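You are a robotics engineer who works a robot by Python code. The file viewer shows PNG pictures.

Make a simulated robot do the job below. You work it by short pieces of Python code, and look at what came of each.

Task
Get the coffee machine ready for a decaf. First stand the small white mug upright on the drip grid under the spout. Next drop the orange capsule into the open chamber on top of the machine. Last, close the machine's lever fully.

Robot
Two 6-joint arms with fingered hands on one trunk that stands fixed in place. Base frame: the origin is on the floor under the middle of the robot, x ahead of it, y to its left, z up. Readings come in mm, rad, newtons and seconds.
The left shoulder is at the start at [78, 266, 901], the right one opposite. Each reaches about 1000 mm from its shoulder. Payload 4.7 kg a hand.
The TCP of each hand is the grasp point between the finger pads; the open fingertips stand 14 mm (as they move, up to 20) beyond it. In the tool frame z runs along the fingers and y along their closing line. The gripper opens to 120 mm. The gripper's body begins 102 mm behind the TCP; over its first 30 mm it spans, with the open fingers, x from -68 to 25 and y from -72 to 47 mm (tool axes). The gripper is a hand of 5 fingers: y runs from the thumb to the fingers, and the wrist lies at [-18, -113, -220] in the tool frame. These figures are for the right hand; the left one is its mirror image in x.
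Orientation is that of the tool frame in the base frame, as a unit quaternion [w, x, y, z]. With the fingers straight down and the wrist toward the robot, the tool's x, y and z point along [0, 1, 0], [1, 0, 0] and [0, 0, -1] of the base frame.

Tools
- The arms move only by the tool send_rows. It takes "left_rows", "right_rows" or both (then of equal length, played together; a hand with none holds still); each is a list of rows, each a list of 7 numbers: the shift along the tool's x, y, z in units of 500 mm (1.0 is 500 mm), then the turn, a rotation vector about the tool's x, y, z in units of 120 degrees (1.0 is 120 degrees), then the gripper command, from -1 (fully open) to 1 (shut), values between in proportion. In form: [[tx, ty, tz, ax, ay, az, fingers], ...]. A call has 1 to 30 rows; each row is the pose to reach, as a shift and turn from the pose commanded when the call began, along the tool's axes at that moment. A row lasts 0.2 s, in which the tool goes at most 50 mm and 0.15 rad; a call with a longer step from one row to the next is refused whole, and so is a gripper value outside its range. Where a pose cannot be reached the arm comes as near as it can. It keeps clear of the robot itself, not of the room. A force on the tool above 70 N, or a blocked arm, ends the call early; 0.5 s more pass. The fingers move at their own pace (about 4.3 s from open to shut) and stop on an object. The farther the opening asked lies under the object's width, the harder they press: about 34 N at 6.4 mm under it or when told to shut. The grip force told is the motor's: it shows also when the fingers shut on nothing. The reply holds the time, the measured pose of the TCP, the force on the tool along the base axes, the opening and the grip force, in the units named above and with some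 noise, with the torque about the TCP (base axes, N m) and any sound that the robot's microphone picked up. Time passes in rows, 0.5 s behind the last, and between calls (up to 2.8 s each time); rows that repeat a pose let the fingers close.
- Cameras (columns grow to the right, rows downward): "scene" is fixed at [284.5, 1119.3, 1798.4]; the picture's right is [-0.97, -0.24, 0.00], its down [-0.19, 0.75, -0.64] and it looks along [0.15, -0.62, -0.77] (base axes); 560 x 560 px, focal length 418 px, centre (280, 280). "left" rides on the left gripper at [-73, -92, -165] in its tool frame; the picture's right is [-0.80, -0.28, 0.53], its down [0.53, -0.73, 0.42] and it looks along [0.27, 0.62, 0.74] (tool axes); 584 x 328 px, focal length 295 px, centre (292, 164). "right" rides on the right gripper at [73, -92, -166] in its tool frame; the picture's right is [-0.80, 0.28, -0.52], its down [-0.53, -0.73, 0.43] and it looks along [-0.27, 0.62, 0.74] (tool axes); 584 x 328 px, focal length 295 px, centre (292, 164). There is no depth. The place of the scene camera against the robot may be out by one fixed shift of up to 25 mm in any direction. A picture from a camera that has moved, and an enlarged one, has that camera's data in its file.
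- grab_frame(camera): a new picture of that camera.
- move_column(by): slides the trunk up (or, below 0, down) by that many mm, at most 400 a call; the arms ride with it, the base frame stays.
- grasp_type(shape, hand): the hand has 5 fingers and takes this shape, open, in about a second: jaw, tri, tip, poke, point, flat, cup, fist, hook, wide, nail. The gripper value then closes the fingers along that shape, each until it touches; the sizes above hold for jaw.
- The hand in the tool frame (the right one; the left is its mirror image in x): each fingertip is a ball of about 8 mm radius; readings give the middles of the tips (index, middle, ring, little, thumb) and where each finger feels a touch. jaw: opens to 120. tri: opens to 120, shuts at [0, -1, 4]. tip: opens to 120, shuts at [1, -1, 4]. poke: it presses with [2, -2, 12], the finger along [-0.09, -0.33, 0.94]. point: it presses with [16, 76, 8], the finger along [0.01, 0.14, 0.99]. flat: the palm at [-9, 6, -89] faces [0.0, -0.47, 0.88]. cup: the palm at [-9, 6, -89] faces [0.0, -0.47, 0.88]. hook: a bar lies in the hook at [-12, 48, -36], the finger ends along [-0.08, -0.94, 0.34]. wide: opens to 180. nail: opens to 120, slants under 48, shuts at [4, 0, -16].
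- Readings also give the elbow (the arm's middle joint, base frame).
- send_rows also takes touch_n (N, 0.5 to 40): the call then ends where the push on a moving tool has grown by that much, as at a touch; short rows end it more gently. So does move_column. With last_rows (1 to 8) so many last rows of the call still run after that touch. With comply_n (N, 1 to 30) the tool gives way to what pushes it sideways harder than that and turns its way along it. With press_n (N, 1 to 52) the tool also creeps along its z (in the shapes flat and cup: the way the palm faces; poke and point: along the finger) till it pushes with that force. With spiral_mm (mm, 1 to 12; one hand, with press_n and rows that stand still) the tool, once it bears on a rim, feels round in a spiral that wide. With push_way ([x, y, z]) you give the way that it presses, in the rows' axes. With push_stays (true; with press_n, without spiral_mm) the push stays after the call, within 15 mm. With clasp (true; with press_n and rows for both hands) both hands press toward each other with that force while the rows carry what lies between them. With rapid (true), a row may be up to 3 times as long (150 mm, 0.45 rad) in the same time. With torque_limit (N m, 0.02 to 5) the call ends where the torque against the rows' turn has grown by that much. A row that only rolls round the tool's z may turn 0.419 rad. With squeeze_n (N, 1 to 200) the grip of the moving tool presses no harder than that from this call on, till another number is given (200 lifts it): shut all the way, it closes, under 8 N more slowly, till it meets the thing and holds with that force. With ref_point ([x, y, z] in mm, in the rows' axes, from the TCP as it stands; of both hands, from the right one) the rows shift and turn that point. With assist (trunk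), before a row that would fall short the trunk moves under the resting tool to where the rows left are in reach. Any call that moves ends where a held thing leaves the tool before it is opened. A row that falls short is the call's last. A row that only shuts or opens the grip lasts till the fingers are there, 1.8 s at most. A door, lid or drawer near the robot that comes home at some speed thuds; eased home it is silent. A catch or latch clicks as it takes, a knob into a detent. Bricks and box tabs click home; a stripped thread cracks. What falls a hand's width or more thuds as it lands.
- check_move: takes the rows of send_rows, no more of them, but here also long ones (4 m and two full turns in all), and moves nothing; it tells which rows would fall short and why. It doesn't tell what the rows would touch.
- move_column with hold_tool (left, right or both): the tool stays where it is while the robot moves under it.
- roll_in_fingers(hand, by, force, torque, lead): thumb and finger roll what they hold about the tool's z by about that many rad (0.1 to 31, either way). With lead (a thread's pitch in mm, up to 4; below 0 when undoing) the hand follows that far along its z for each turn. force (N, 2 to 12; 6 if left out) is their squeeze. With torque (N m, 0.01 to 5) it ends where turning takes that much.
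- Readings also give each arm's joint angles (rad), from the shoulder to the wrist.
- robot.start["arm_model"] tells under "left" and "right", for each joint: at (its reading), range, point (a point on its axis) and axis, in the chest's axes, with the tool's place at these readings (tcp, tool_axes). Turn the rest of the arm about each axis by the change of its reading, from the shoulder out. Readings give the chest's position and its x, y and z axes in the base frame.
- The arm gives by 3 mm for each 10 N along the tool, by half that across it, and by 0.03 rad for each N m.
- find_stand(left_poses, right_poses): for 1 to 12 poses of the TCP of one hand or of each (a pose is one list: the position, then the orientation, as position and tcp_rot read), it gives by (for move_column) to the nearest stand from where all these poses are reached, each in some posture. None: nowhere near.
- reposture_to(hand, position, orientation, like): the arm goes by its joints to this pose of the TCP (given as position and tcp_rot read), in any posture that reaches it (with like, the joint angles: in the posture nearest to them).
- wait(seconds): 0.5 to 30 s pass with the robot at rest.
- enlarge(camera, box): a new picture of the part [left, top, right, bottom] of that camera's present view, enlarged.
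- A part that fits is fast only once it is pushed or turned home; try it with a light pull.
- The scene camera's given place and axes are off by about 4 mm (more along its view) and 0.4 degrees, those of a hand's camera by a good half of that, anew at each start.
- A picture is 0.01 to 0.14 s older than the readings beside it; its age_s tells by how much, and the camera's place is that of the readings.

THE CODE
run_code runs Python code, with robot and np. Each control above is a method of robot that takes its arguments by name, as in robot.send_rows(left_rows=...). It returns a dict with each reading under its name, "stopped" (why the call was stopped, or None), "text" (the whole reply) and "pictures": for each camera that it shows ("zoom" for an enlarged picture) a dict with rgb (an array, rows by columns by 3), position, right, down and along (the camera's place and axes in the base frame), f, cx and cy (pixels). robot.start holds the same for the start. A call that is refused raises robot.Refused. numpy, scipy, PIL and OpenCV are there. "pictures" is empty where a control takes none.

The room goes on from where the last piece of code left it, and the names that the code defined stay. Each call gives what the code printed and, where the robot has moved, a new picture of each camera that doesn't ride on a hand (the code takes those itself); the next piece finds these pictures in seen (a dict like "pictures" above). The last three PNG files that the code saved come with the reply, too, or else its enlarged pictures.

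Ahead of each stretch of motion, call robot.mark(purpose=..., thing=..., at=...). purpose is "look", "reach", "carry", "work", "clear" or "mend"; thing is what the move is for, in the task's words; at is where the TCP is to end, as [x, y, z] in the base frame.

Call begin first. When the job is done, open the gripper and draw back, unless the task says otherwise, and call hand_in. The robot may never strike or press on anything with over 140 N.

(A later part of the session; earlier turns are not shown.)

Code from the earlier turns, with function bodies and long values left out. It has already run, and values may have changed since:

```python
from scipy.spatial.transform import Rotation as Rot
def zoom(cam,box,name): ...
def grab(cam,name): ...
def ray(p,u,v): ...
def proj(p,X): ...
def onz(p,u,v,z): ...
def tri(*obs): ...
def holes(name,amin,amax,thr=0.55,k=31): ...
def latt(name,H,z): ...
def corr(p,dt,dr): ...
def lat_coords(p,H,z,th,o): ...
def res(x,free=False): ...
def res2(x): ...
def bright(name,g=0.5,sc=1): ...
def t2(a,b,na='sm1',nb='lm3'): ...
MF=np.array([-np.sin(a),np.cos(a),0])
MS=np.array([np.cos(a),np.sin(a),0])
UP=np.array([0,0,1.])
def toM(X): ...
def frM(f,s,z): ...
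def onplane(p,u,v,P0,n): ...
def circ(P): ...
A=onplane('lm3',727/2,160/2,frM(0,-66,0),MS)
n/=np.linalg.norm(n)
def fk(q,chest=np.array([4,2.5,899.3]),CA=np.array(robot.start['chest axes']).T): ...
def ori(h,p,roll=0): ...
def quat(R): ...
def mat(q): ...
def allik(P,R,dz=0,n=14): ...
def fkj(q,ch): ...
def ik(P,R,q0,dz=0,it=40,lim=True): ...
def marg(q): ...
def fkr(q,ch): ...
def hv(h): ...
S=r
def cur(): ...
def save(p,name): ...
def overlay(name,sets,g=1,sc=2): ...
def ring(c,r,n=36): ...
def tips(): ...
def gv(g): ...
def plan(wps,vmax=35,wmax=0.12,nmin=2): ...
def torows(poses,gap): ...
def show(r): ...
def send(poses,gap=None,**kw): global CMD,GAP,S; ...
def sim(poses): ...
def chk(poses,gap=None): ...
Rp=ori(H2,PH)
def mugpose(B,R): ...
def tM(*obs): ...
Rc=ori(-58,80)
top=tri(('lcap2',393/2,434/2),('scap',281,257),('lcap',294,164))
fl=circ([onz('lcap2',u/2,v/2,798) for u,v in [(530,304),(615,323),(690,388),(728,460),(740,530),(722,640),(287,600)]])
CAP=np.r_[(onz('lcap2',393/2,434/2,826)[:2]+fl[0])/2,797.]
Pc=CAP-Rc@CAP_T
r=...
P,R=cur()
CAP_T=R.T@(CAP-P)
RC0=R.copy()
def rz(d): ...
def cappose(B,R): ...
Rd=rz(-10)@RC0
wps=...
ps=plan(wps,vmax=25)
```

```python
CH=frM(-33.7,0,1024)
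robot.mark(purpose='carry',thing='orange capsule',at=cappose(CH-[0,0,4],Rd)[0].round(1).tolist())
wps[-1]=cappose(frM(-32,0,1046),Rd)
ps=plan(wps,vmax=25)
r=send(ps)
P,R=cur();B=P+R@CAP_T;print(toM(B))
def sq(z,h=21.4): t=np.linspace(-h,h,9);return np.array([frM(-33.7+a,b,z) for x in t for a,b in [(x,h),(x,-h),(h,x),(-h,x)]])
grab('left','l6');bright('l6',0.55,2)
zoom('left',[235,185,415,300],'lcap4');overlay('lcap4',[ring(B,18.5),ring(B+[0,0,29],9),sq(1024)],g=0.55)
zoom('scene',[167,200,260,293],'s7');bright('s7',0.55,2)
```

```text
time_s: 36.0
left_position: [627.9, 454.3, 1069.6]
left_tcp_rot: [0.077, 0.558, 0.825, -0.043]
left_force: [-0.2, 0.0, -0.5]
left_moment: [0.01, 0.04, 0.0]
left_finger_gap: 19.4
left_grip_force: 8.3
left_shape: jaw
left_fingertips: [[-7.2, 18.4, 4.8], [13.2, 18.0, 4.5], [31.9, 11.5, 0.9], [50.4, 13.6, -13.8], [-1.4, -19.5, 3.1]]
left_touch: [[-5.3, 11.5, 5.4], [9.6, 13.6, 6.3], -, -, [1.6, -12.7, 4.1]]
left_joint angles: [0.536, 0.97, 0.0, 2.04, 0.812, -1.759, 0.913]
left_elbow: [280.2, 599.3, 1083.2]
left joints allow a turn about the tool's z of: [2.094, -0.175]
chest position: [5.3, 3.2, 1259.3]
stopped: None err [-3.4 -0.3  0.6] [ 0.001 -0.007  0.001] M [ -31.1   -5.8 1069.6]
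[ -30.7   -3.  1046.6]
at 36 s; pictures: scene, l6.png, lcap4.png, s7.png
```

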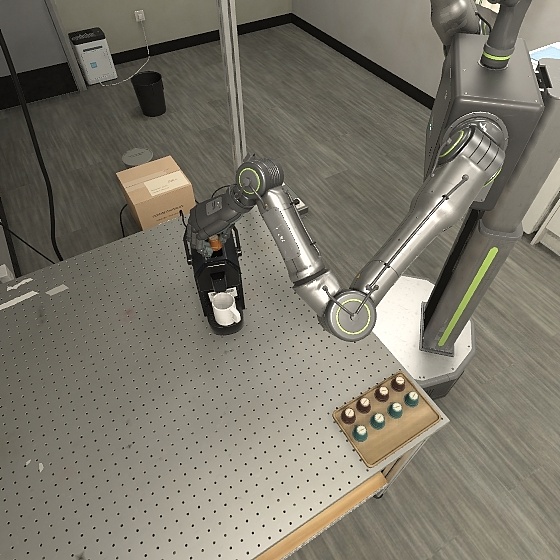

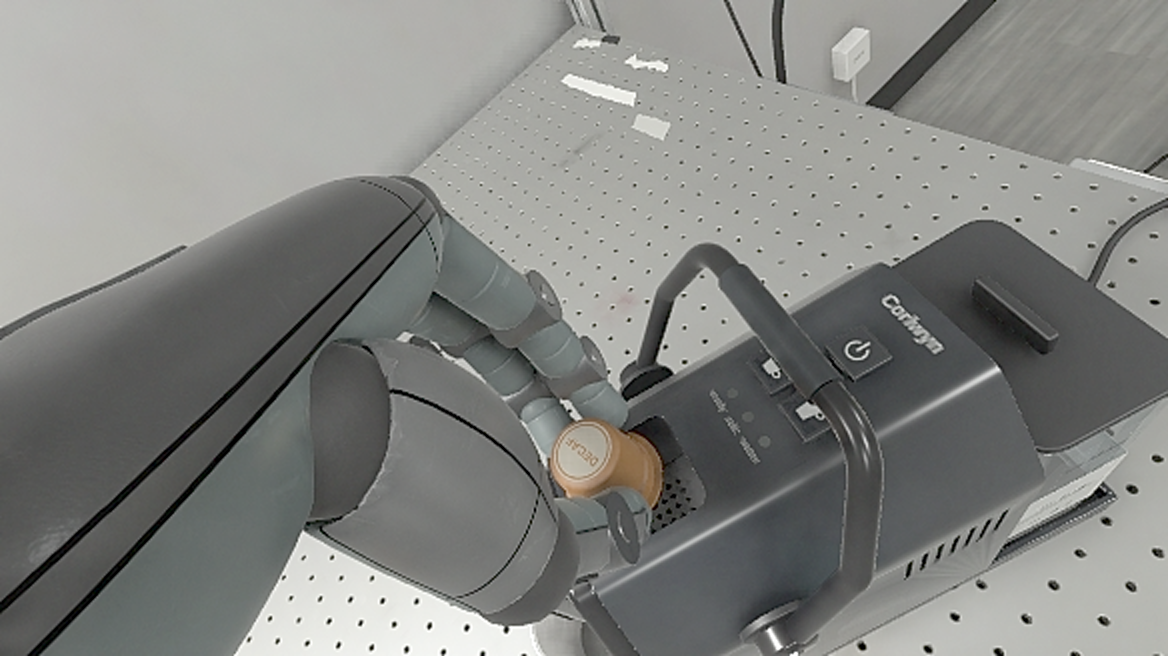

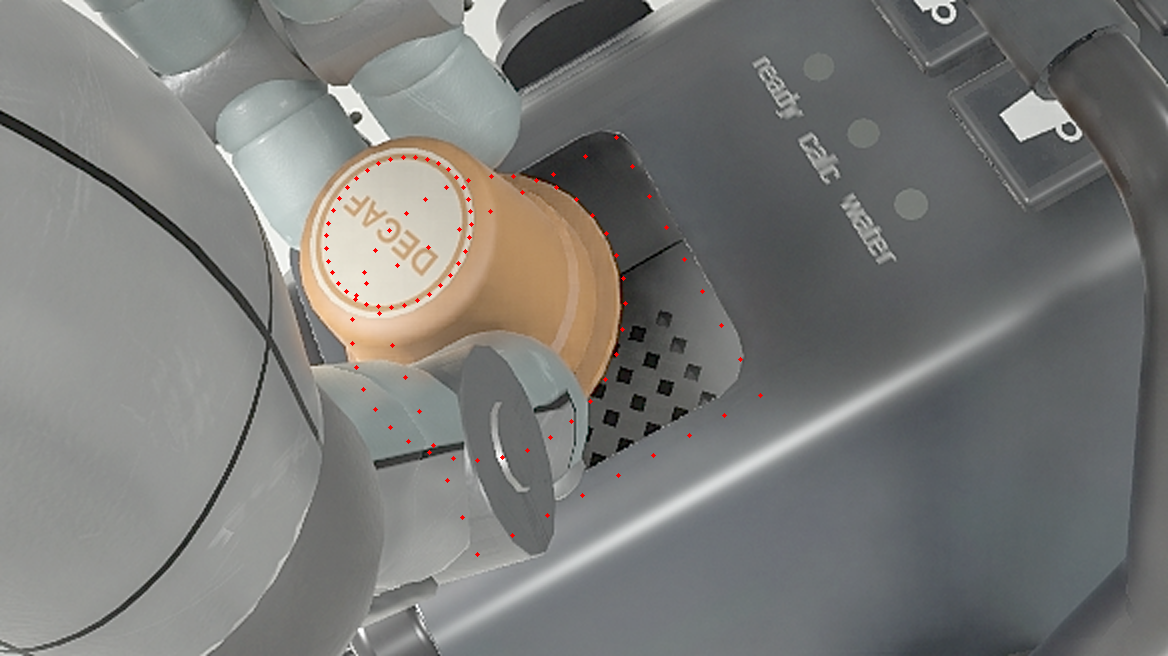

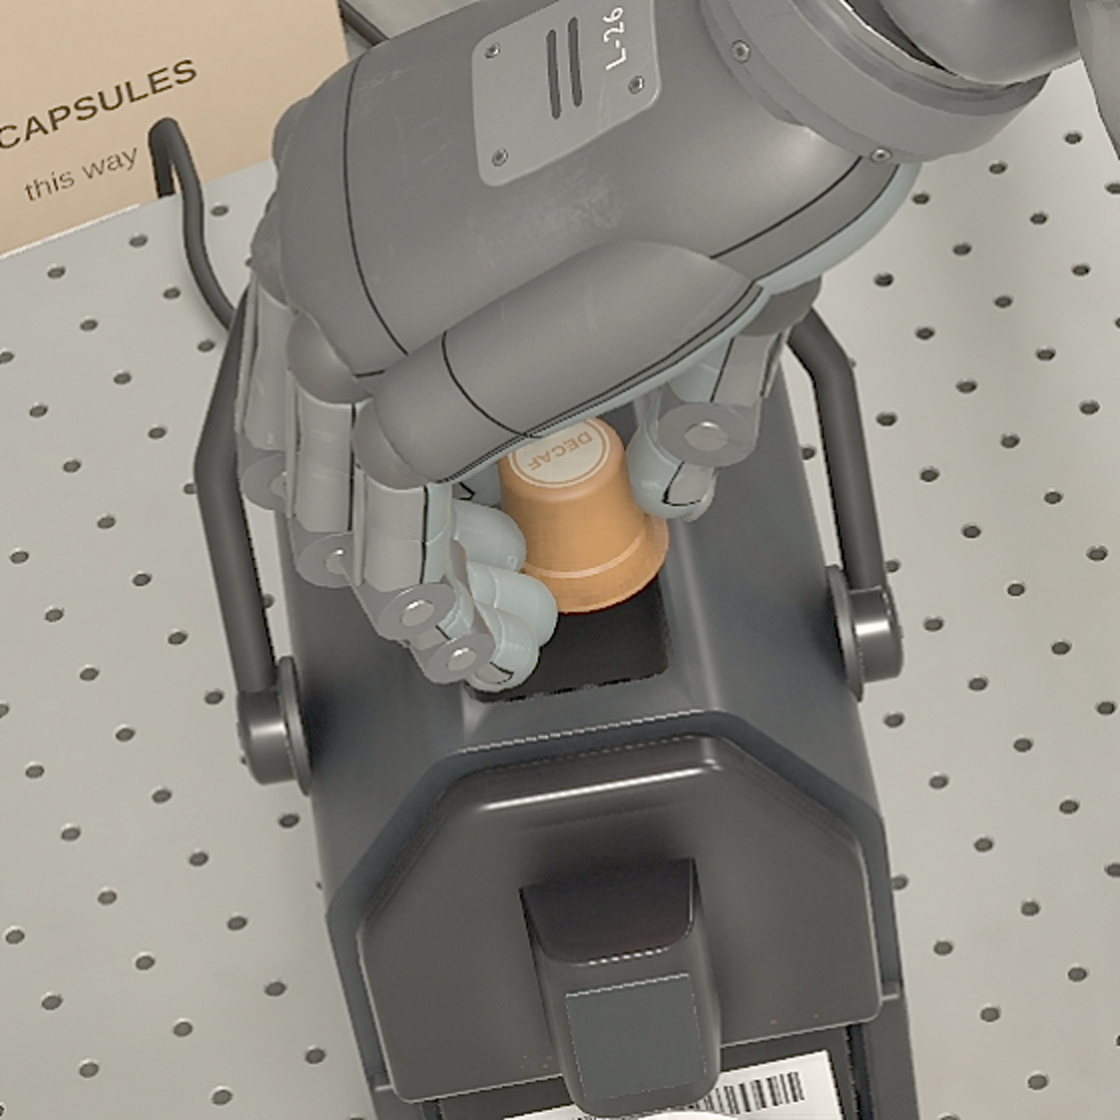

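```python
print('edges',toM([onz('lcap4',u/2,v/2,1024) for u,v in [(683,238),(650,436),(555,152)]]))
print('cap top',tM(('lcap4',392,232),('s7',562,452)),toM(B+[0,0,29]),toM(onz('s7',562/2,452/2,B[2]+29)))
c=circ([onz('s7',u/2,v/2,B[2]) for u,v in [(668,537),(660,570),(625,601),(580,612),(555,609)]]);print(toM(np.r_[c[0],0]),c)
print('leds',tM(('lcap4',818,67),('sm1',476,459)),tM(('lcap4',863,133),('sm1',531,450)),tM(('lcap4',911,204),('sm1',586,441)))
print('bar',tM(('l6',733,275),('sm1',365,251)),tM(('l6',826,391),('sm1',617,211)))
print('power',tM(('l6',858,351),('sm1',503,291)))
```

```text
edges [[ -56.4    2.8 1024. ]
 [ -39.8  -18.9 1024. ]
 [ -46.1   24.5 1024. ]]
cap top (array([ -29.8,   -5.2, 1076.6]), [1.7, 1.7]) [ -30.7   -3.  1075.6] [ -29.4   -6.6 1075.6]
[-29.6  -7.6   0. ] (array([625.6, 454.8]), np.float64(17.2), np.float64(0.14))
leds (array([ -84.2,   12.7, 1025.4]), [1.5, 1.5]) (array([ -84.3,    0.9, 1025.3]), [1.4, 1.4]) (array([ -84.3,  -11. , 1025.2]), [1.4, 1.4])
bar (array([-103.5,   27.5, 1072.7]), [2.0, 2.0]) (array([-103.6,  -26. , 1071.7]), [1.5, 1.5])
power (array([-132.2,    0.6, 1028.2]), [1.3, 1.3])
at 36 s; pictures: none, as the robot has not moved
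```

```python
CMD=list(cur());Rd=CMD[1].copy()
ps=plan([cappose(frM(-35,3.2,1028),Rd)],vmax=8)
r=send(ps)
P,R=cur();B=P+R@CAP_T;print(toM(B))
zoom('left',[235,185,415,300],'lcap5');bright('lcap5',0.55,2)
zoom('scene',[167,200,260,293],'s8');overlay('s8',[ring(frM(-33.7,0,B[2]),18.5),ring(frM(-33.7,0,B[2]+29),9)],g=0.55)
```

```text
time_s: 37.4
left_position: [636.0, 453.3, 1051.6]
left_tcp_rot: [0.077, 0.558, 0.825, -0.043]
left_force: [0.7, 0.5, -0.8]
left_moment: [0.01, 0.01, 0.01]
left_finger_gap: 19.4
left_grip_force: 7.4
left_shape: jaw
left_fingertips: [[-7.2, 18.4, 4.8], [13.2, 18.0, 4.5], [31.9, 11.5, 0.9], [50.4, 13.6, -13.8], [-1.4, -19.5, 3.1]]
left_touch: [[-4.6, 11.6, 5.2], [9.2, 13.3, 5.7], -, -, [1.6, -13.2, 3.4]]
left_joint angles: [0.52, 0.929, 0.0, 2.018, 0.764, -1.74, 0.88]
left_elbow: [281.4, 587.9, 1064.1]
left joints allow a turn about the tool's z of: [2.094, -0.349]
chest position: [5.5, 3.1, 1259.3]
stopped: None err [ 0.7 -0.   0.6] [0. 0. 0.] M [ -35.7    1.  1051.6]
[ -35.3    3.8 1028.6]
at 37 s; pictures: scene, lcap5.png, s8.png
```

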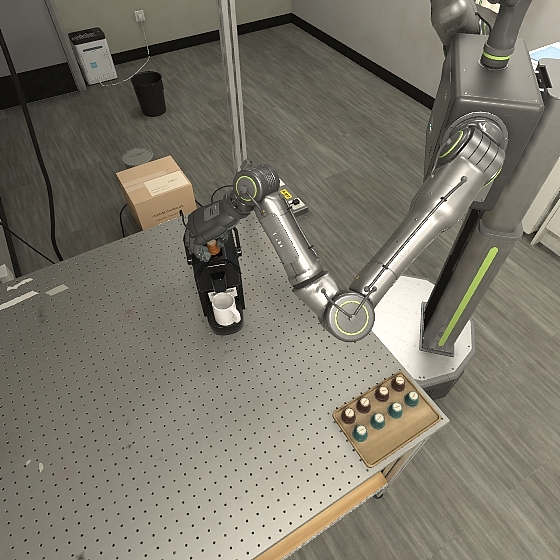

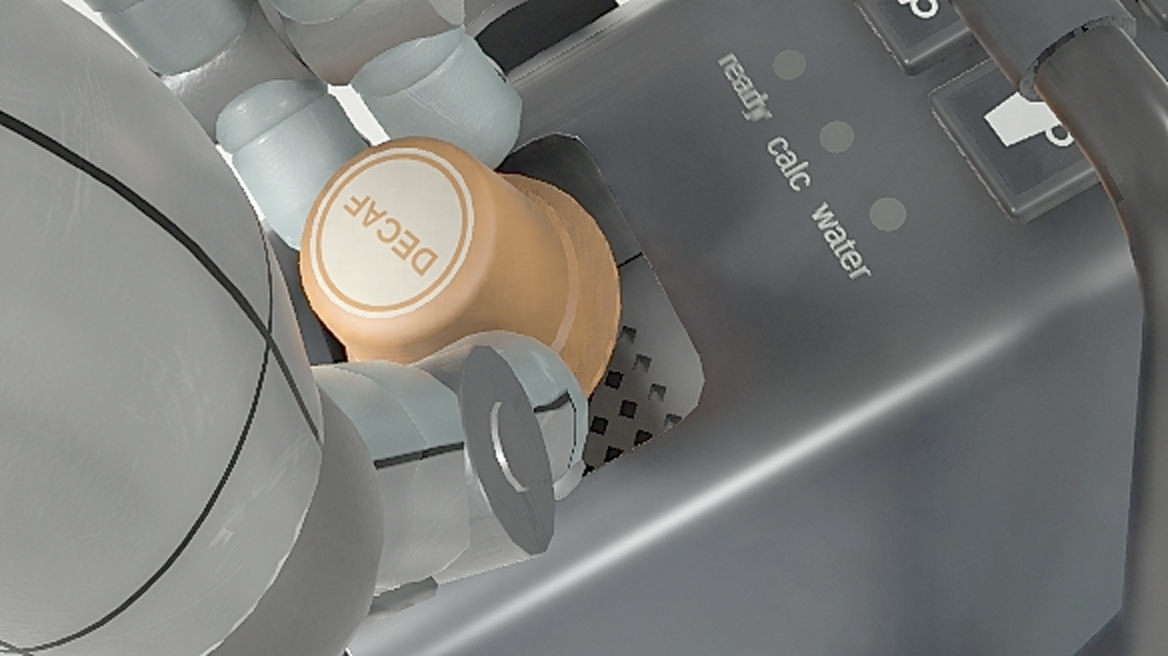

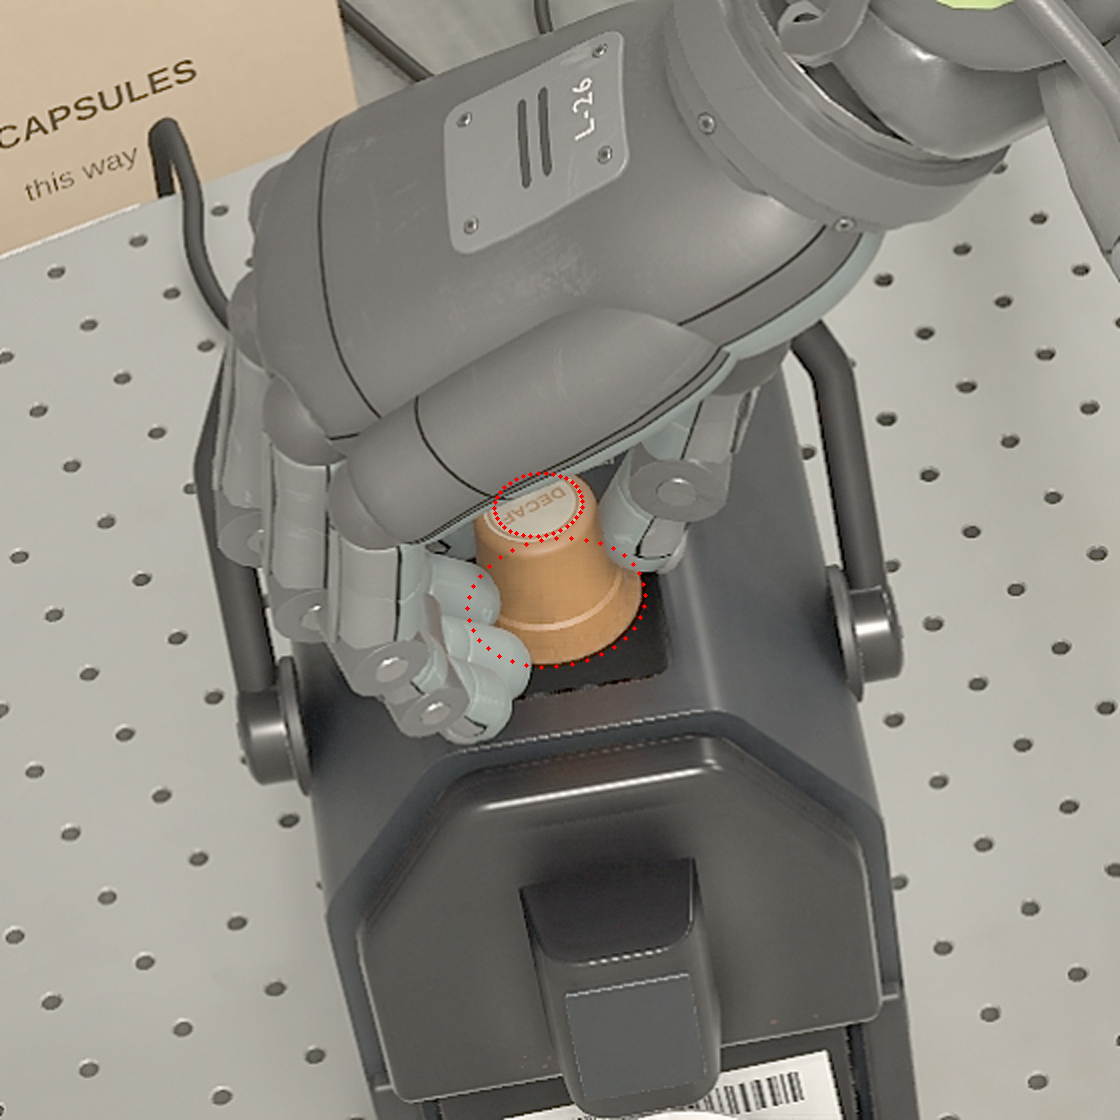

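```python
CMD=list(cur())
ps=plan([cappose(frM(-34.8,3.2,1019.5),Rd)],vmax=5)
r=send(ps,touch_n=2.5)
P,R=cur();B=P+R@CAP_T;print(toM(B))
if B[2]<1022.5:
    robot.mark(purpose='clear',thing='orange capsule',at=P.round(1).tolist())
    r=send([(CMD[0],CMD[1])],42)
zoom('left',[235,185,415,300],'lcap6');bright('lcap6',0.55,2)
zoom('scene',[167,200,260,293],'s9');bright('s9',0.55,2)
grab('left','l7');bright('l7',0.55,2)
```

```text
time_s: 38.7
left_position: [635.1, 454.2, 1042.2]
left_tcp_rot: [0.077, 0.558, 0.825, -0.043]
left_force: [-0.1, 0.2, 0.8]
left_moment: [0.02, 0.02, -0.02]
left_finger_gap: 18.8
left_grip_force: 8.7
left_shape: jaw
left_fingertips: [[-7.2, 18.4, 4.8], [13.2, 18.0, 4.5], [31.9, 11.5, 0.9], [50.4, 13.6, -13.8], [-1.4, -19.5, 3.1]]
left_touch: [[-5.0, 11.9, 4.9], [9.7, 12.7, 5.8], -, -, [0.5, -12.6, 3.9]]
left_joint angles: [0.503, 0.92, 0.0, 2.019, 0.75, -1.728, 0.874]
left_elbow: [276.7, 591.0, 1061.3]
left joints allow a turn about the tool's z of: [2.094, -0.349]
chest position: [5.5, 3.1, 1259.3]
stopped: None err [-0.1  0.7 -0.3] [0. 0. 0.] M [ -34.4    0.6 1042.2]
[ -34.1    3.4 1019.2]
time_s: 40.2
left_position: [635.2, 454.2, 1042.4]
left_tcp_rot: [0.077, 0.558, 0.825, -0.043]
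left_force: [-0.2, 0.8, -0.1]
left_mean force: [0.0, -0.24, -0.06]
left_moment: [-0.01, 0.0, 0.01]
left_finger_gap: 41.8
left_grip_force: 0.0
left_shape: jaw
left_fingertips: [[-8.9, 29.5, 5.1], [13.6, 30.1, 5.5], [31.4, 30.2, 1.0], [49.9, 33.4, -13.8], [0.5, -29.8, 3.6]]
left_joint angles: [0.503, 0.92, 0.0, 2.019, 0.75, -1.728, 0.874]
left_elbow: [276.7, 591.0, 1061.3]
left joints allow a turn about the tool's z of: [2.094, -0.349]
chest position: [5.5, 3.1, 1259.3]
stopped: None err [-0.   0.7 -0.1] [0. 0. 0.] M [ -34.5    0.7 1042.4]
at 40 s; pictures: scene, lcap6.png, s9.png, l7.png
```

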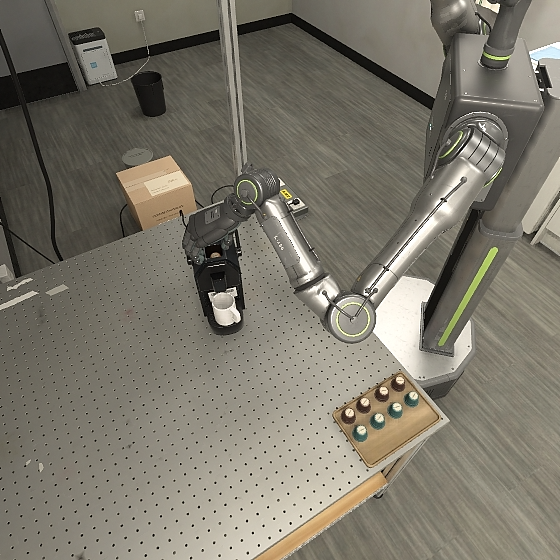

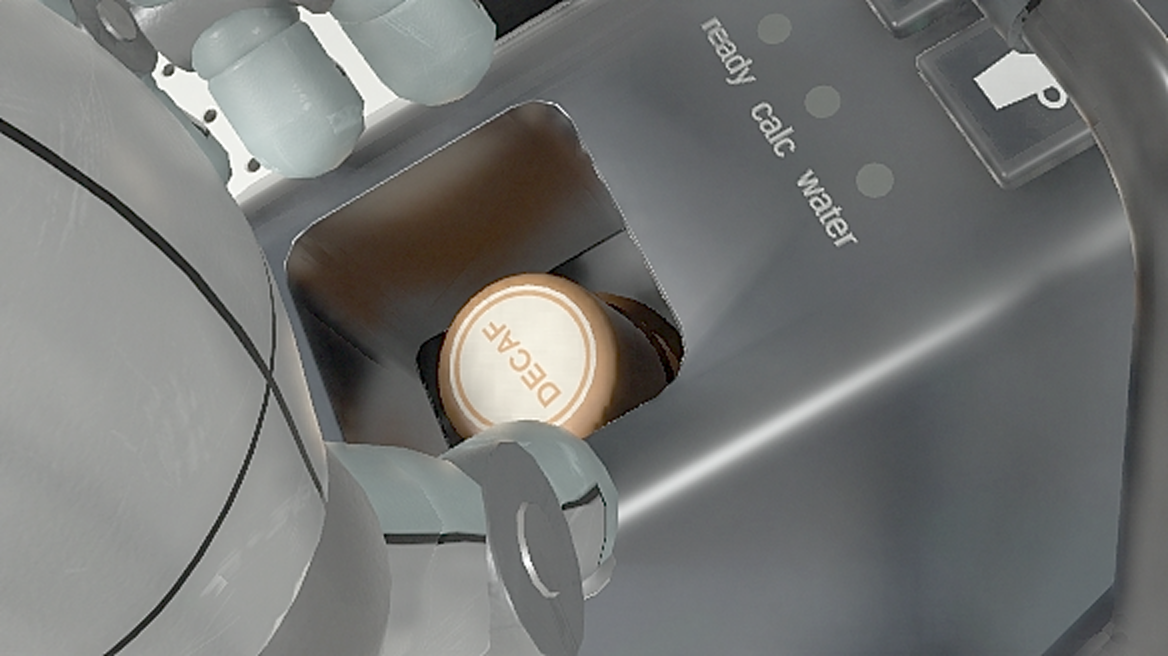

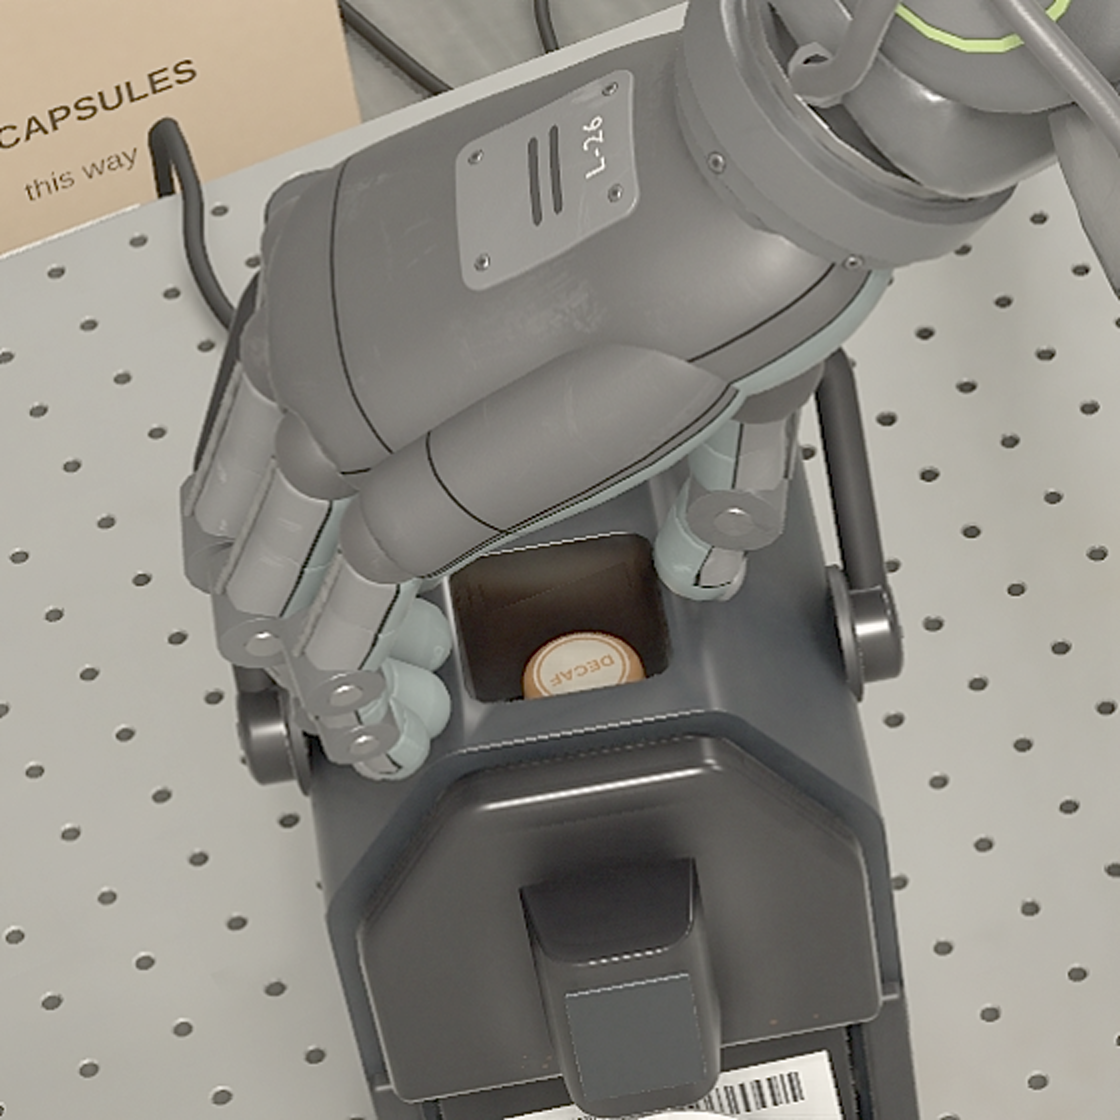

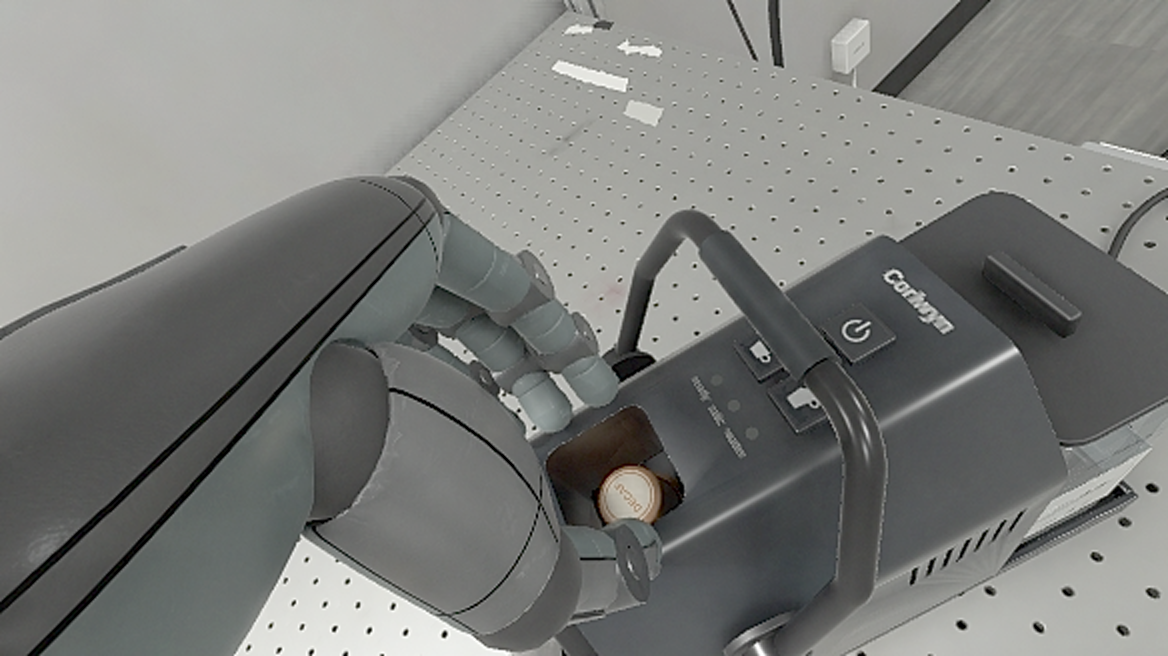

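```python
print('cap top',tM(('lcap6',526,360),('s9',584,668)))
for s_ in (-72,-74):print('hub',toM(onplane('lm3',741/2,215/2,frM(0,s_,0),MS)))
print('washer',toM(onplane('lm3',672/2,208/2,frM(0,-58,0),MS)))
o,d=ray('sm1',874/2,633/2);print('hub scene',toM(onplane('sm1',874/2,633/2,A,n)),toM(onplane('sm1',266/2,737/2,A,n)))
def levR(al):
    a=np.radians(al);z=-UP*np.cos(a)-MF*np.sin(a);x=MS;return np.c_[x,np.cross(z,x),z]
FT=np.array([6,30,5.3])
def fpose(f,z,al,s=2): R=levR(al);return (frM(f,s,z)-R@FT,R)
PV=np.array([-55.5,980.5]);RL=102.7
def alpha(th): return float(np.interp(th,[0,119],[38,3]))
def arc(th,off=13.,dr=0):
    t=np.radians(th);c=PV+(RL+dr)*np.array([np.cos(t),np.sin(t)])+off*np.array([-np.sin(t),np.cos(t)]);return fpose(c[0],c[1],alpha(th))
CMD=list(cur())
wps=[(frM(-35,0,1080),ori(-82,82)),(frM(-60,-3,1110),ori(-125,87)),fpose(-123,1095,3),fpose(-125,1063,3)]
ps=plan(wps,vmax=16,wmax=0.115);chk(ps)
T_=np.array(S['left_fingertips'])
for p_,r_ in ps:
    m=toM(p_+T_@r_.T);print(toM(p_),np.hypot(m[:,0]+105,m[:,2]-1071).round(),m[:,2].min())
sim(ps+[arc(t) for t in range(119,-6,-5)])
```

```text
cap top (array([ -35.3,   -2.3, 1006.4]), [0.9, 0.9])
hub [-53.8 -72.  982.9]
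hub [-49.8 -74.  987.6]
washer [-55.3 -58.  980.9]
hub scene [-55.1 -67.  980.2] [-55.   67.1 980.1]
n 18 margin 0.25 err 0.000 step 0.14 [ 0.73  0.85  0.    1.55  1.45 -1.72 -0.65]
every row is in reach
left fingertips at the last pose, as now bent (base frame): [[665.0, 368.0, 1063.0], [684.0, 376.0, 1063.0], [701.0, 385.0, 1067.0], [718.0, 391.0, 1082.0], [645.0, 424.0, 1062.0]]
[ -34.4    0.5 1048.5] [ 63.  85. 101. 119.  79.] 1041.1
[ -34.5    0.3 1060.5] [ 57.  79.  97. 115.  77.] 1053.1
[ -34.8    0.1 1075.4] [ 53.  74.  91. 111.  79.] 1068.0
[ -35.4   -0.1 1083.8] [ 50.  70.  87. 106.  81.] 1076.6
[ -37.2   -0.5 1090.6] [ 48.  66.  82. 101.  83.] 1083.6
[ -40.1   -0.9 1096.6] [46. 61. 76. 95. 85.] 1089.8
[ -43.9   -1.3 1101.7] [44. 57. 70. 88. 85.] 1095.1
[ -48.3   -1.8 1105.7] [42. 52. 64. 80. 85.] 1099.3
[ -53.1   -2.3 1108.5] [40. 47. 58. 73. 83.] 1102.2
[ -58.1   -2.8 1109.9] [38. 43. 51. 66. 81.] 1103.6
[ -63.8   -3.3 1109.8] [36. 38. 45. 59. 77.] 1103.7
[ -72.3   -3.6 1108.4] [33. 33. 38. 52. 70.] 1103.0
[ -81.6   -3.8 1106. ] [32. 31. 35. 49. 61.] 1101.3
[ -89.2   -4.  1102.6] [31. 31. 35. 49. 53.] 1097.6
[ -92.9   -4.  1098.1] [29. 30. 33. 47. 47.] 1093.0
[ -94.2   -4.  1085.6] [22. 22. 25. 37. 41.] 1080.5
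[ -94.7   -4.  1073.2] [19. 20. 20. 28. 40.] 1068.0
[ -94.8   -4.  1066.7] [21. 22. 20. 25. 41.] 1061.6
n 43 margin 0.25 err 0.000 step 0.14 [ 0.27  1.08  0.    1.15  2.33 -1.41 -1.47]
at 40 s; pictures: scene
```

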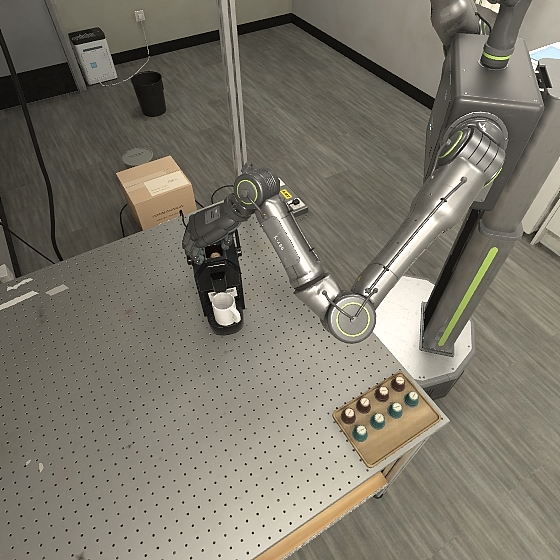

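```python
wps=[(frM(-35,0,1080),ori(-82,82)),(frM(-60,-3,1110),ori(-125,87)),fpose(-125,1095,3),fpose(-127,1063,3)]
ps=plan(wps,vmax=16,wmax=0.115)
robot.mark(purpose='reach',thing="machine's lever",at=ps[-1][0].round(1).tolist())
r=send(ps,42,squeeze_n=200)
print(toM(tips()))
def bar(th): t=np.radians(th);c=PV+RL*np.array([np.cos(t),np.sin(t)]);return np.array([frM(c[0],s,c[1]) for s in np.linspace(-26.5,26.5,9)])
grab('left','l8');overlay('l8',[bar(118.5),np.array([frM(PV[0],s,PV[1]) for s in(-73,-60,60,73)])],g=0.55)
zoom('left',[215,130,415,300],'l8z');overlay('l8z',[bar(118.5),tips()],g=0.55)
zoom('scene',[167,190,260,283],'s10');bright('s10',0.55,2)
```

```text
time_s: 44.3
left_position: [659.9, 395.9, 1067.4]
left_tcp_rot: [0.026, 0.972, 0.234, 0.004]
left_force: [-0.1, 0.2, -0.4]
left_moment: [0.01, 0.02, -0.04]
left_finger_gap: 42.1
left_grip_force: 0.0
left_shape: jaw
left_fingertips: [[-8.9, 29.5, 5.1], [13.6, 30.1, 5.5], [31.4, 30.2, 1.0], [49.9, 33.4, -13.8], [0.5, -29.8, 3.6]]
left_joint angles: [0.731, 0.853, 0.0, 1.56, 1.45, -1.728, -0.63]
left_elbow: [351.7, 553.8, 1092.4]
left joints allow a turn about the tool's z of: [0.524, -1.396]
chest position: [5.3, 2.4, 1259.3]
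stopped: None err [ 0.5 -0.7  0.7] [-0.002  0.004 -0.001] M [ -97.6   -3.9 1067.4]
[[-127.4  -12.8 1063.9]
 [-128.     9.7 1063.4]
 [-127.9   27.5 1067.8]
 [-130.3   46.  1082.7]
 [ -68.1   -3.4 1062.2]]
at 44 s; pictures: scene, l8.png, l8z.png, s10.png
```

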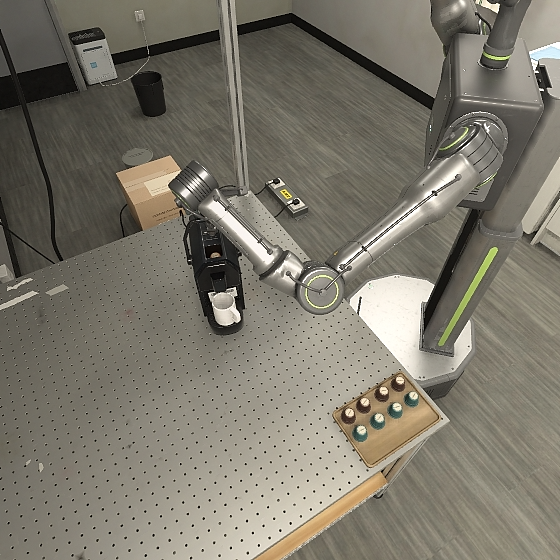

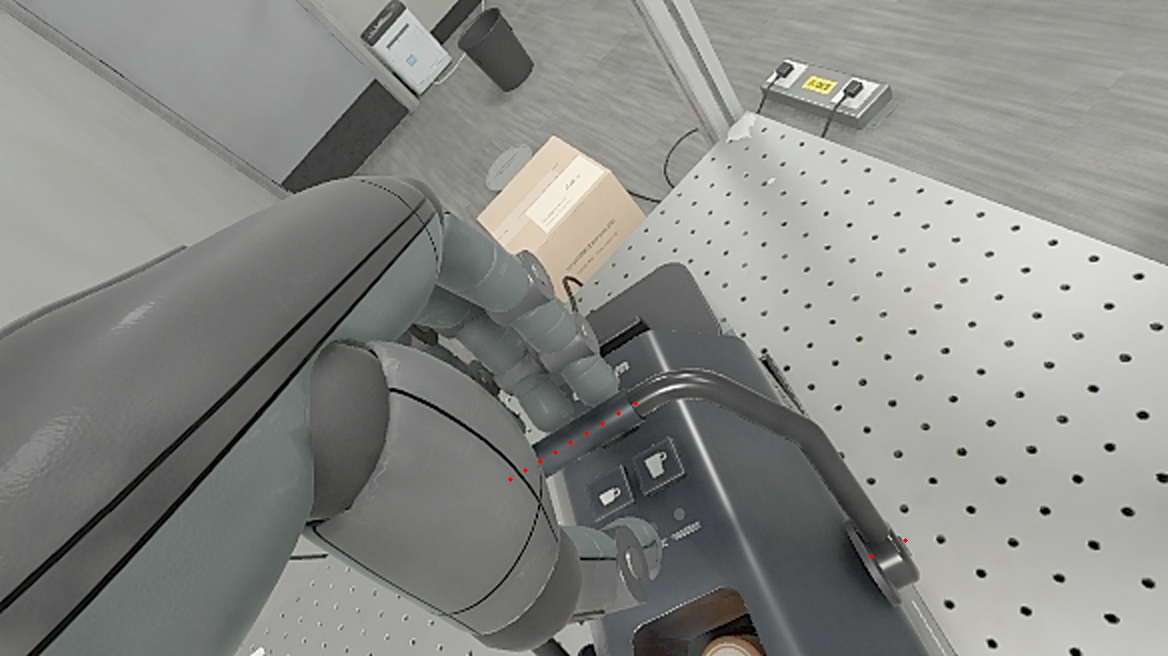

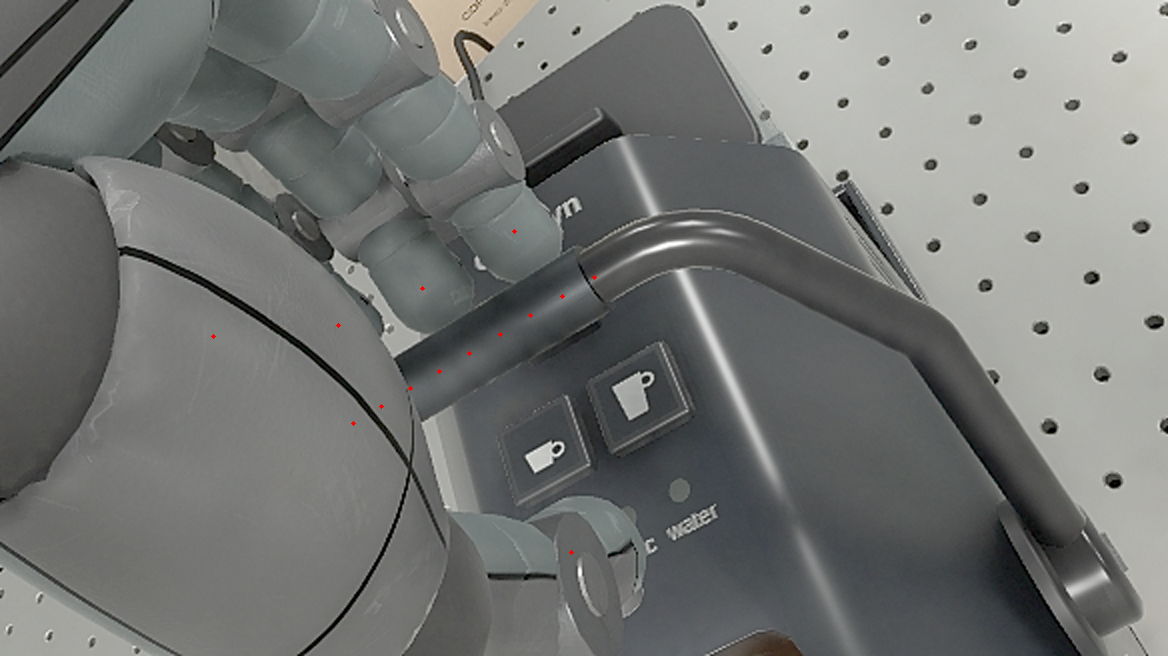

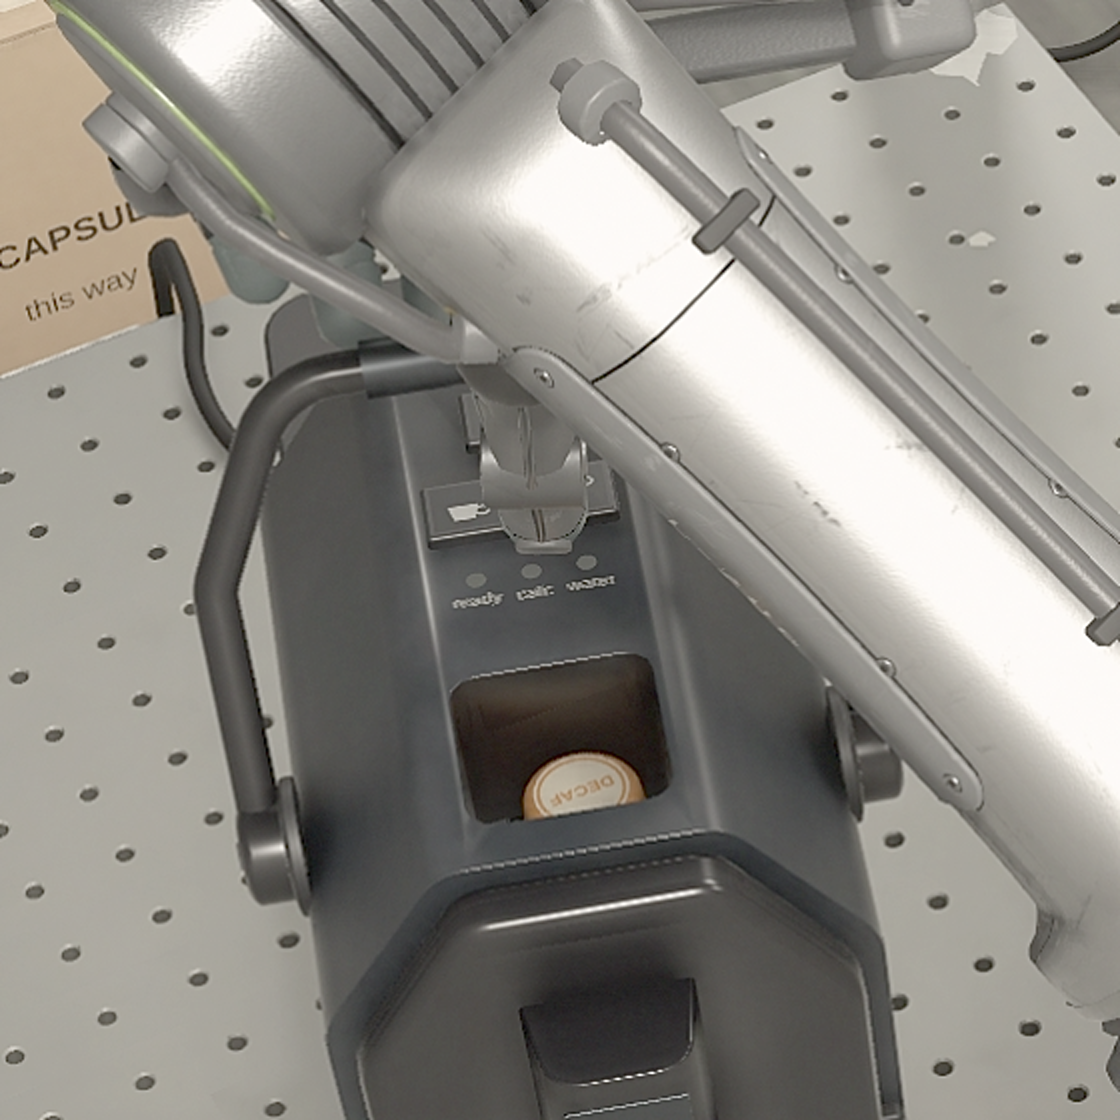

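```python
def yring(f,s,z,r,n=28): t=np.linspace(0,2*np.pi,n,endpoint=False);return np.array([frM(f+r*np.cos(a),s,z+r*np.sin(a)) for a in t])
print(tM(('lm3',708,212),('l8z',1095,583),('sm1',874,633)))
print('knee',tM(('l8z',928,338),('sm1',833,372)),'bar end',tM(('l8z',593,278),('sm1',617,211)),'led',tM(('l8z',680,490),('sm1',586,441)))
zoom('left',[390,245,500,315],'lhub');overlay('lhub',[yring(-55.5,-60,980.5,15),yring(-55.5,-72,980.5,10)],g=0.55)
overlay('lm3',[yring(-55.5,-60,980.5,15),yring(-55.5,-72,980.5,10),yring(-55.5,60,980.5,15)],g=0.55)
overlay('sm1',[yring(-55.5,-60,980.5,15),yring(-55.5,-72,980.5,10),yring(-55.5,60,980.5,15)],g=0.55)
```

```text
(array([-50. , -66.7, 986.1]), [1.0, 0.8, 0.3])
knee (array([ -83.8,  -66.6, 1033.2]), [0.4, 0.4]) bar end (array([-103.9,  -26.8, 1070.9]), [0.6, 0.6]) led (array([ -84.5,  -12. , 1024.2]), [0.3, 0.3])
at 44 s; pictures: lhub.png, lm3.png, sm1.png
```

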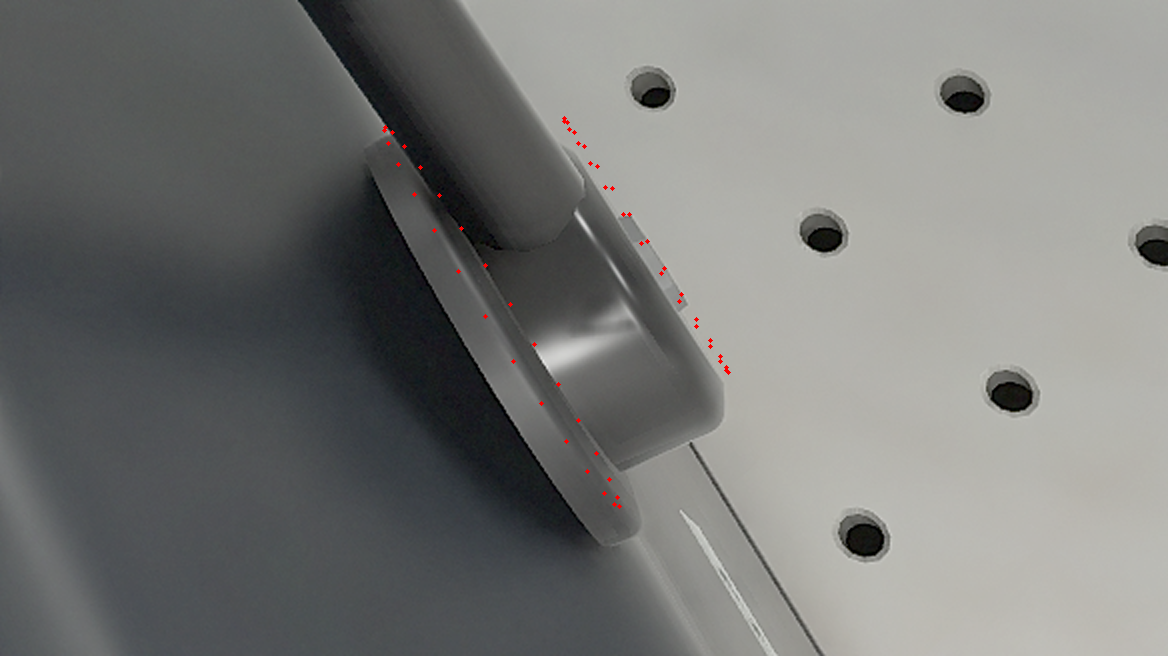

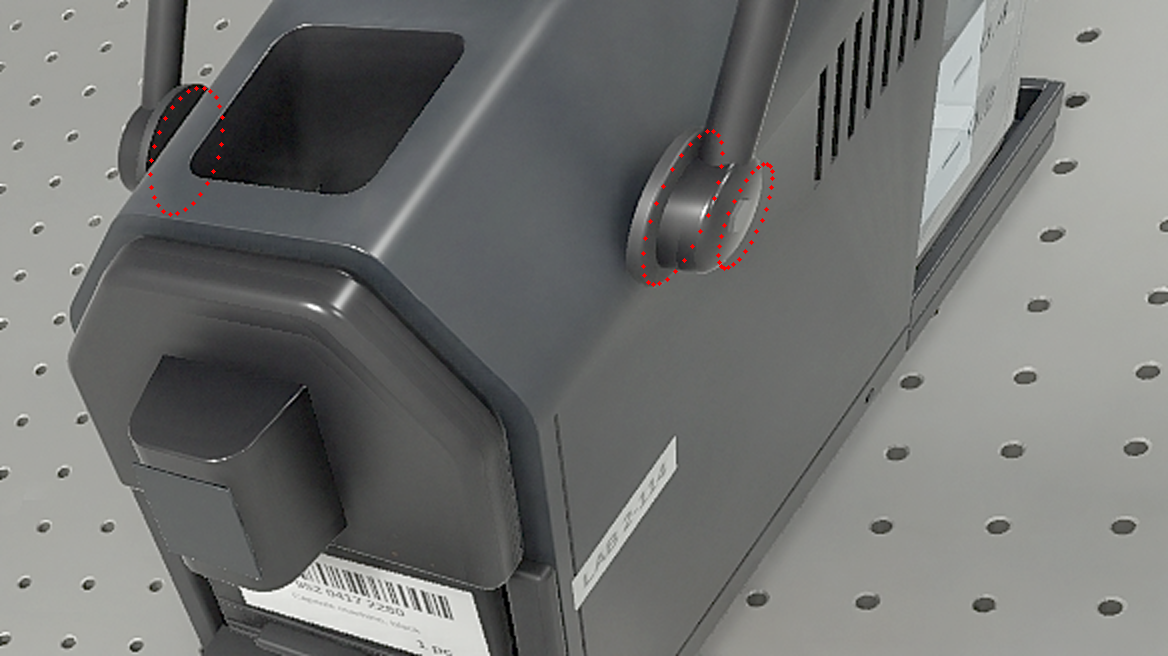

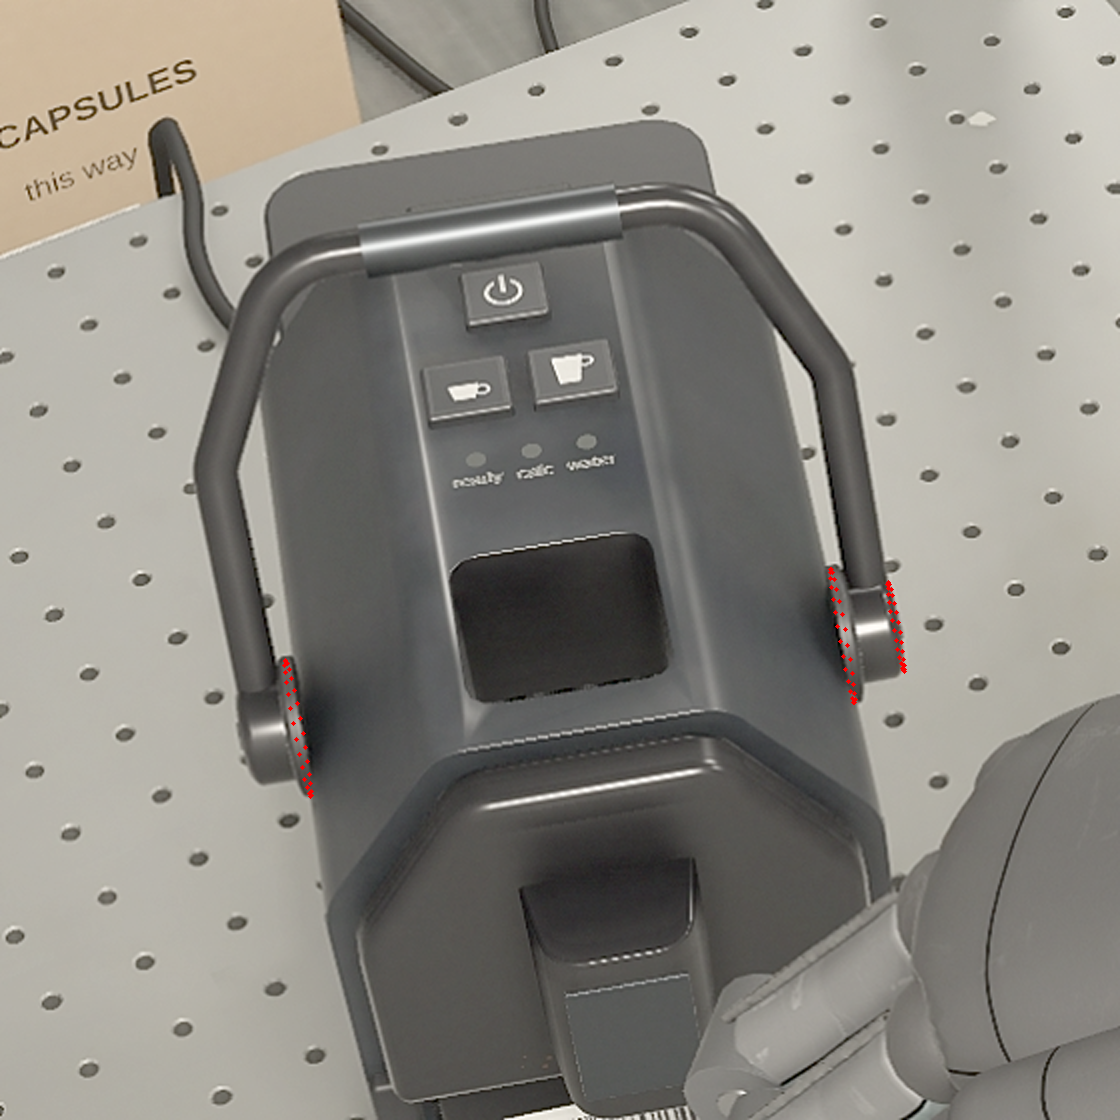

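```python
PV=np.array([-51.5,985.]);RL=100.4
CMD=list(cur())
robot.mark(purpose='work',thing="machine's lever",at=arc(0)[0].round(1).tolist())
ps=[fpose(-121,1063,3)]+[arc(t,dr=-1) for t in np.linspace(121,52,24)]
sim(ps)
r=send(ps,touch_n=10)
print(toM(tips()))
grab('left','l9');overlay('l9',[bar(52),np.array([frM(PV[0],s,PV[1]) for s in(-73,-60,60,73)])],g=0.55)
zoom('left',[215,130,415,300],'l9z');overlay('l9z',[bar(52),tips()],g=0.55)
zoom('scene',[160,215,290,345],'s11');bright('s11',0.55,2)
```

```text
n 25 margin 0.29 err 0.000 step 0.03 [ 0.41  1.17  0.    1.42  2.06 -1.38 -1.05]
time_s: 50.2
left_position: [602.5, 509.6, 1064.5]
left_tcp_rot: [0.191, 0.954, 0.227, 0.047]
left_force: [0.7, -0.7, 1.0]
left_moment: [-0.01, -0.02, -0.04]
left_finger_gap: 40.9
left_grip_force: 0.0
left_shape: jaw
left_fingertips: [[-6.7, 29.0, 5.1], [13.6, 30.1, 5.5], [33.8, 30.2, 1.3], [49.9, 33.4, -13.8], [0.5, -29.8, 3.6]]
left_touch: [[-6.4, 22.0, 6.8], -, -, -, -]
left_joint angles: [0.405, 1.182, 0.0, 1.438, 2.065, -1.367, -1.044]
left_elbow: [216.3, 650.4, 1131.3]
left joints allow a turn about the tool's z of: [0.698, -2.269]
chest position: [3.8, 2.9, 1259.6]
stopped: None err [ 0.5  0.9 -0.1] [ 0.002 -0.002 -0.005] M [  29.7   -3.2 1064.5]
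[[   1.   -10.1 1071. ]
 [  -0.2   10.2 1071.1]
 [   1.2   30.4 1075. ]
 [   4.    46.5 1090.3]
 [  55.8   -2.5 1049.7]]
at 50 s; pictures: scene, l9.png, l9z.png, s11.png
```

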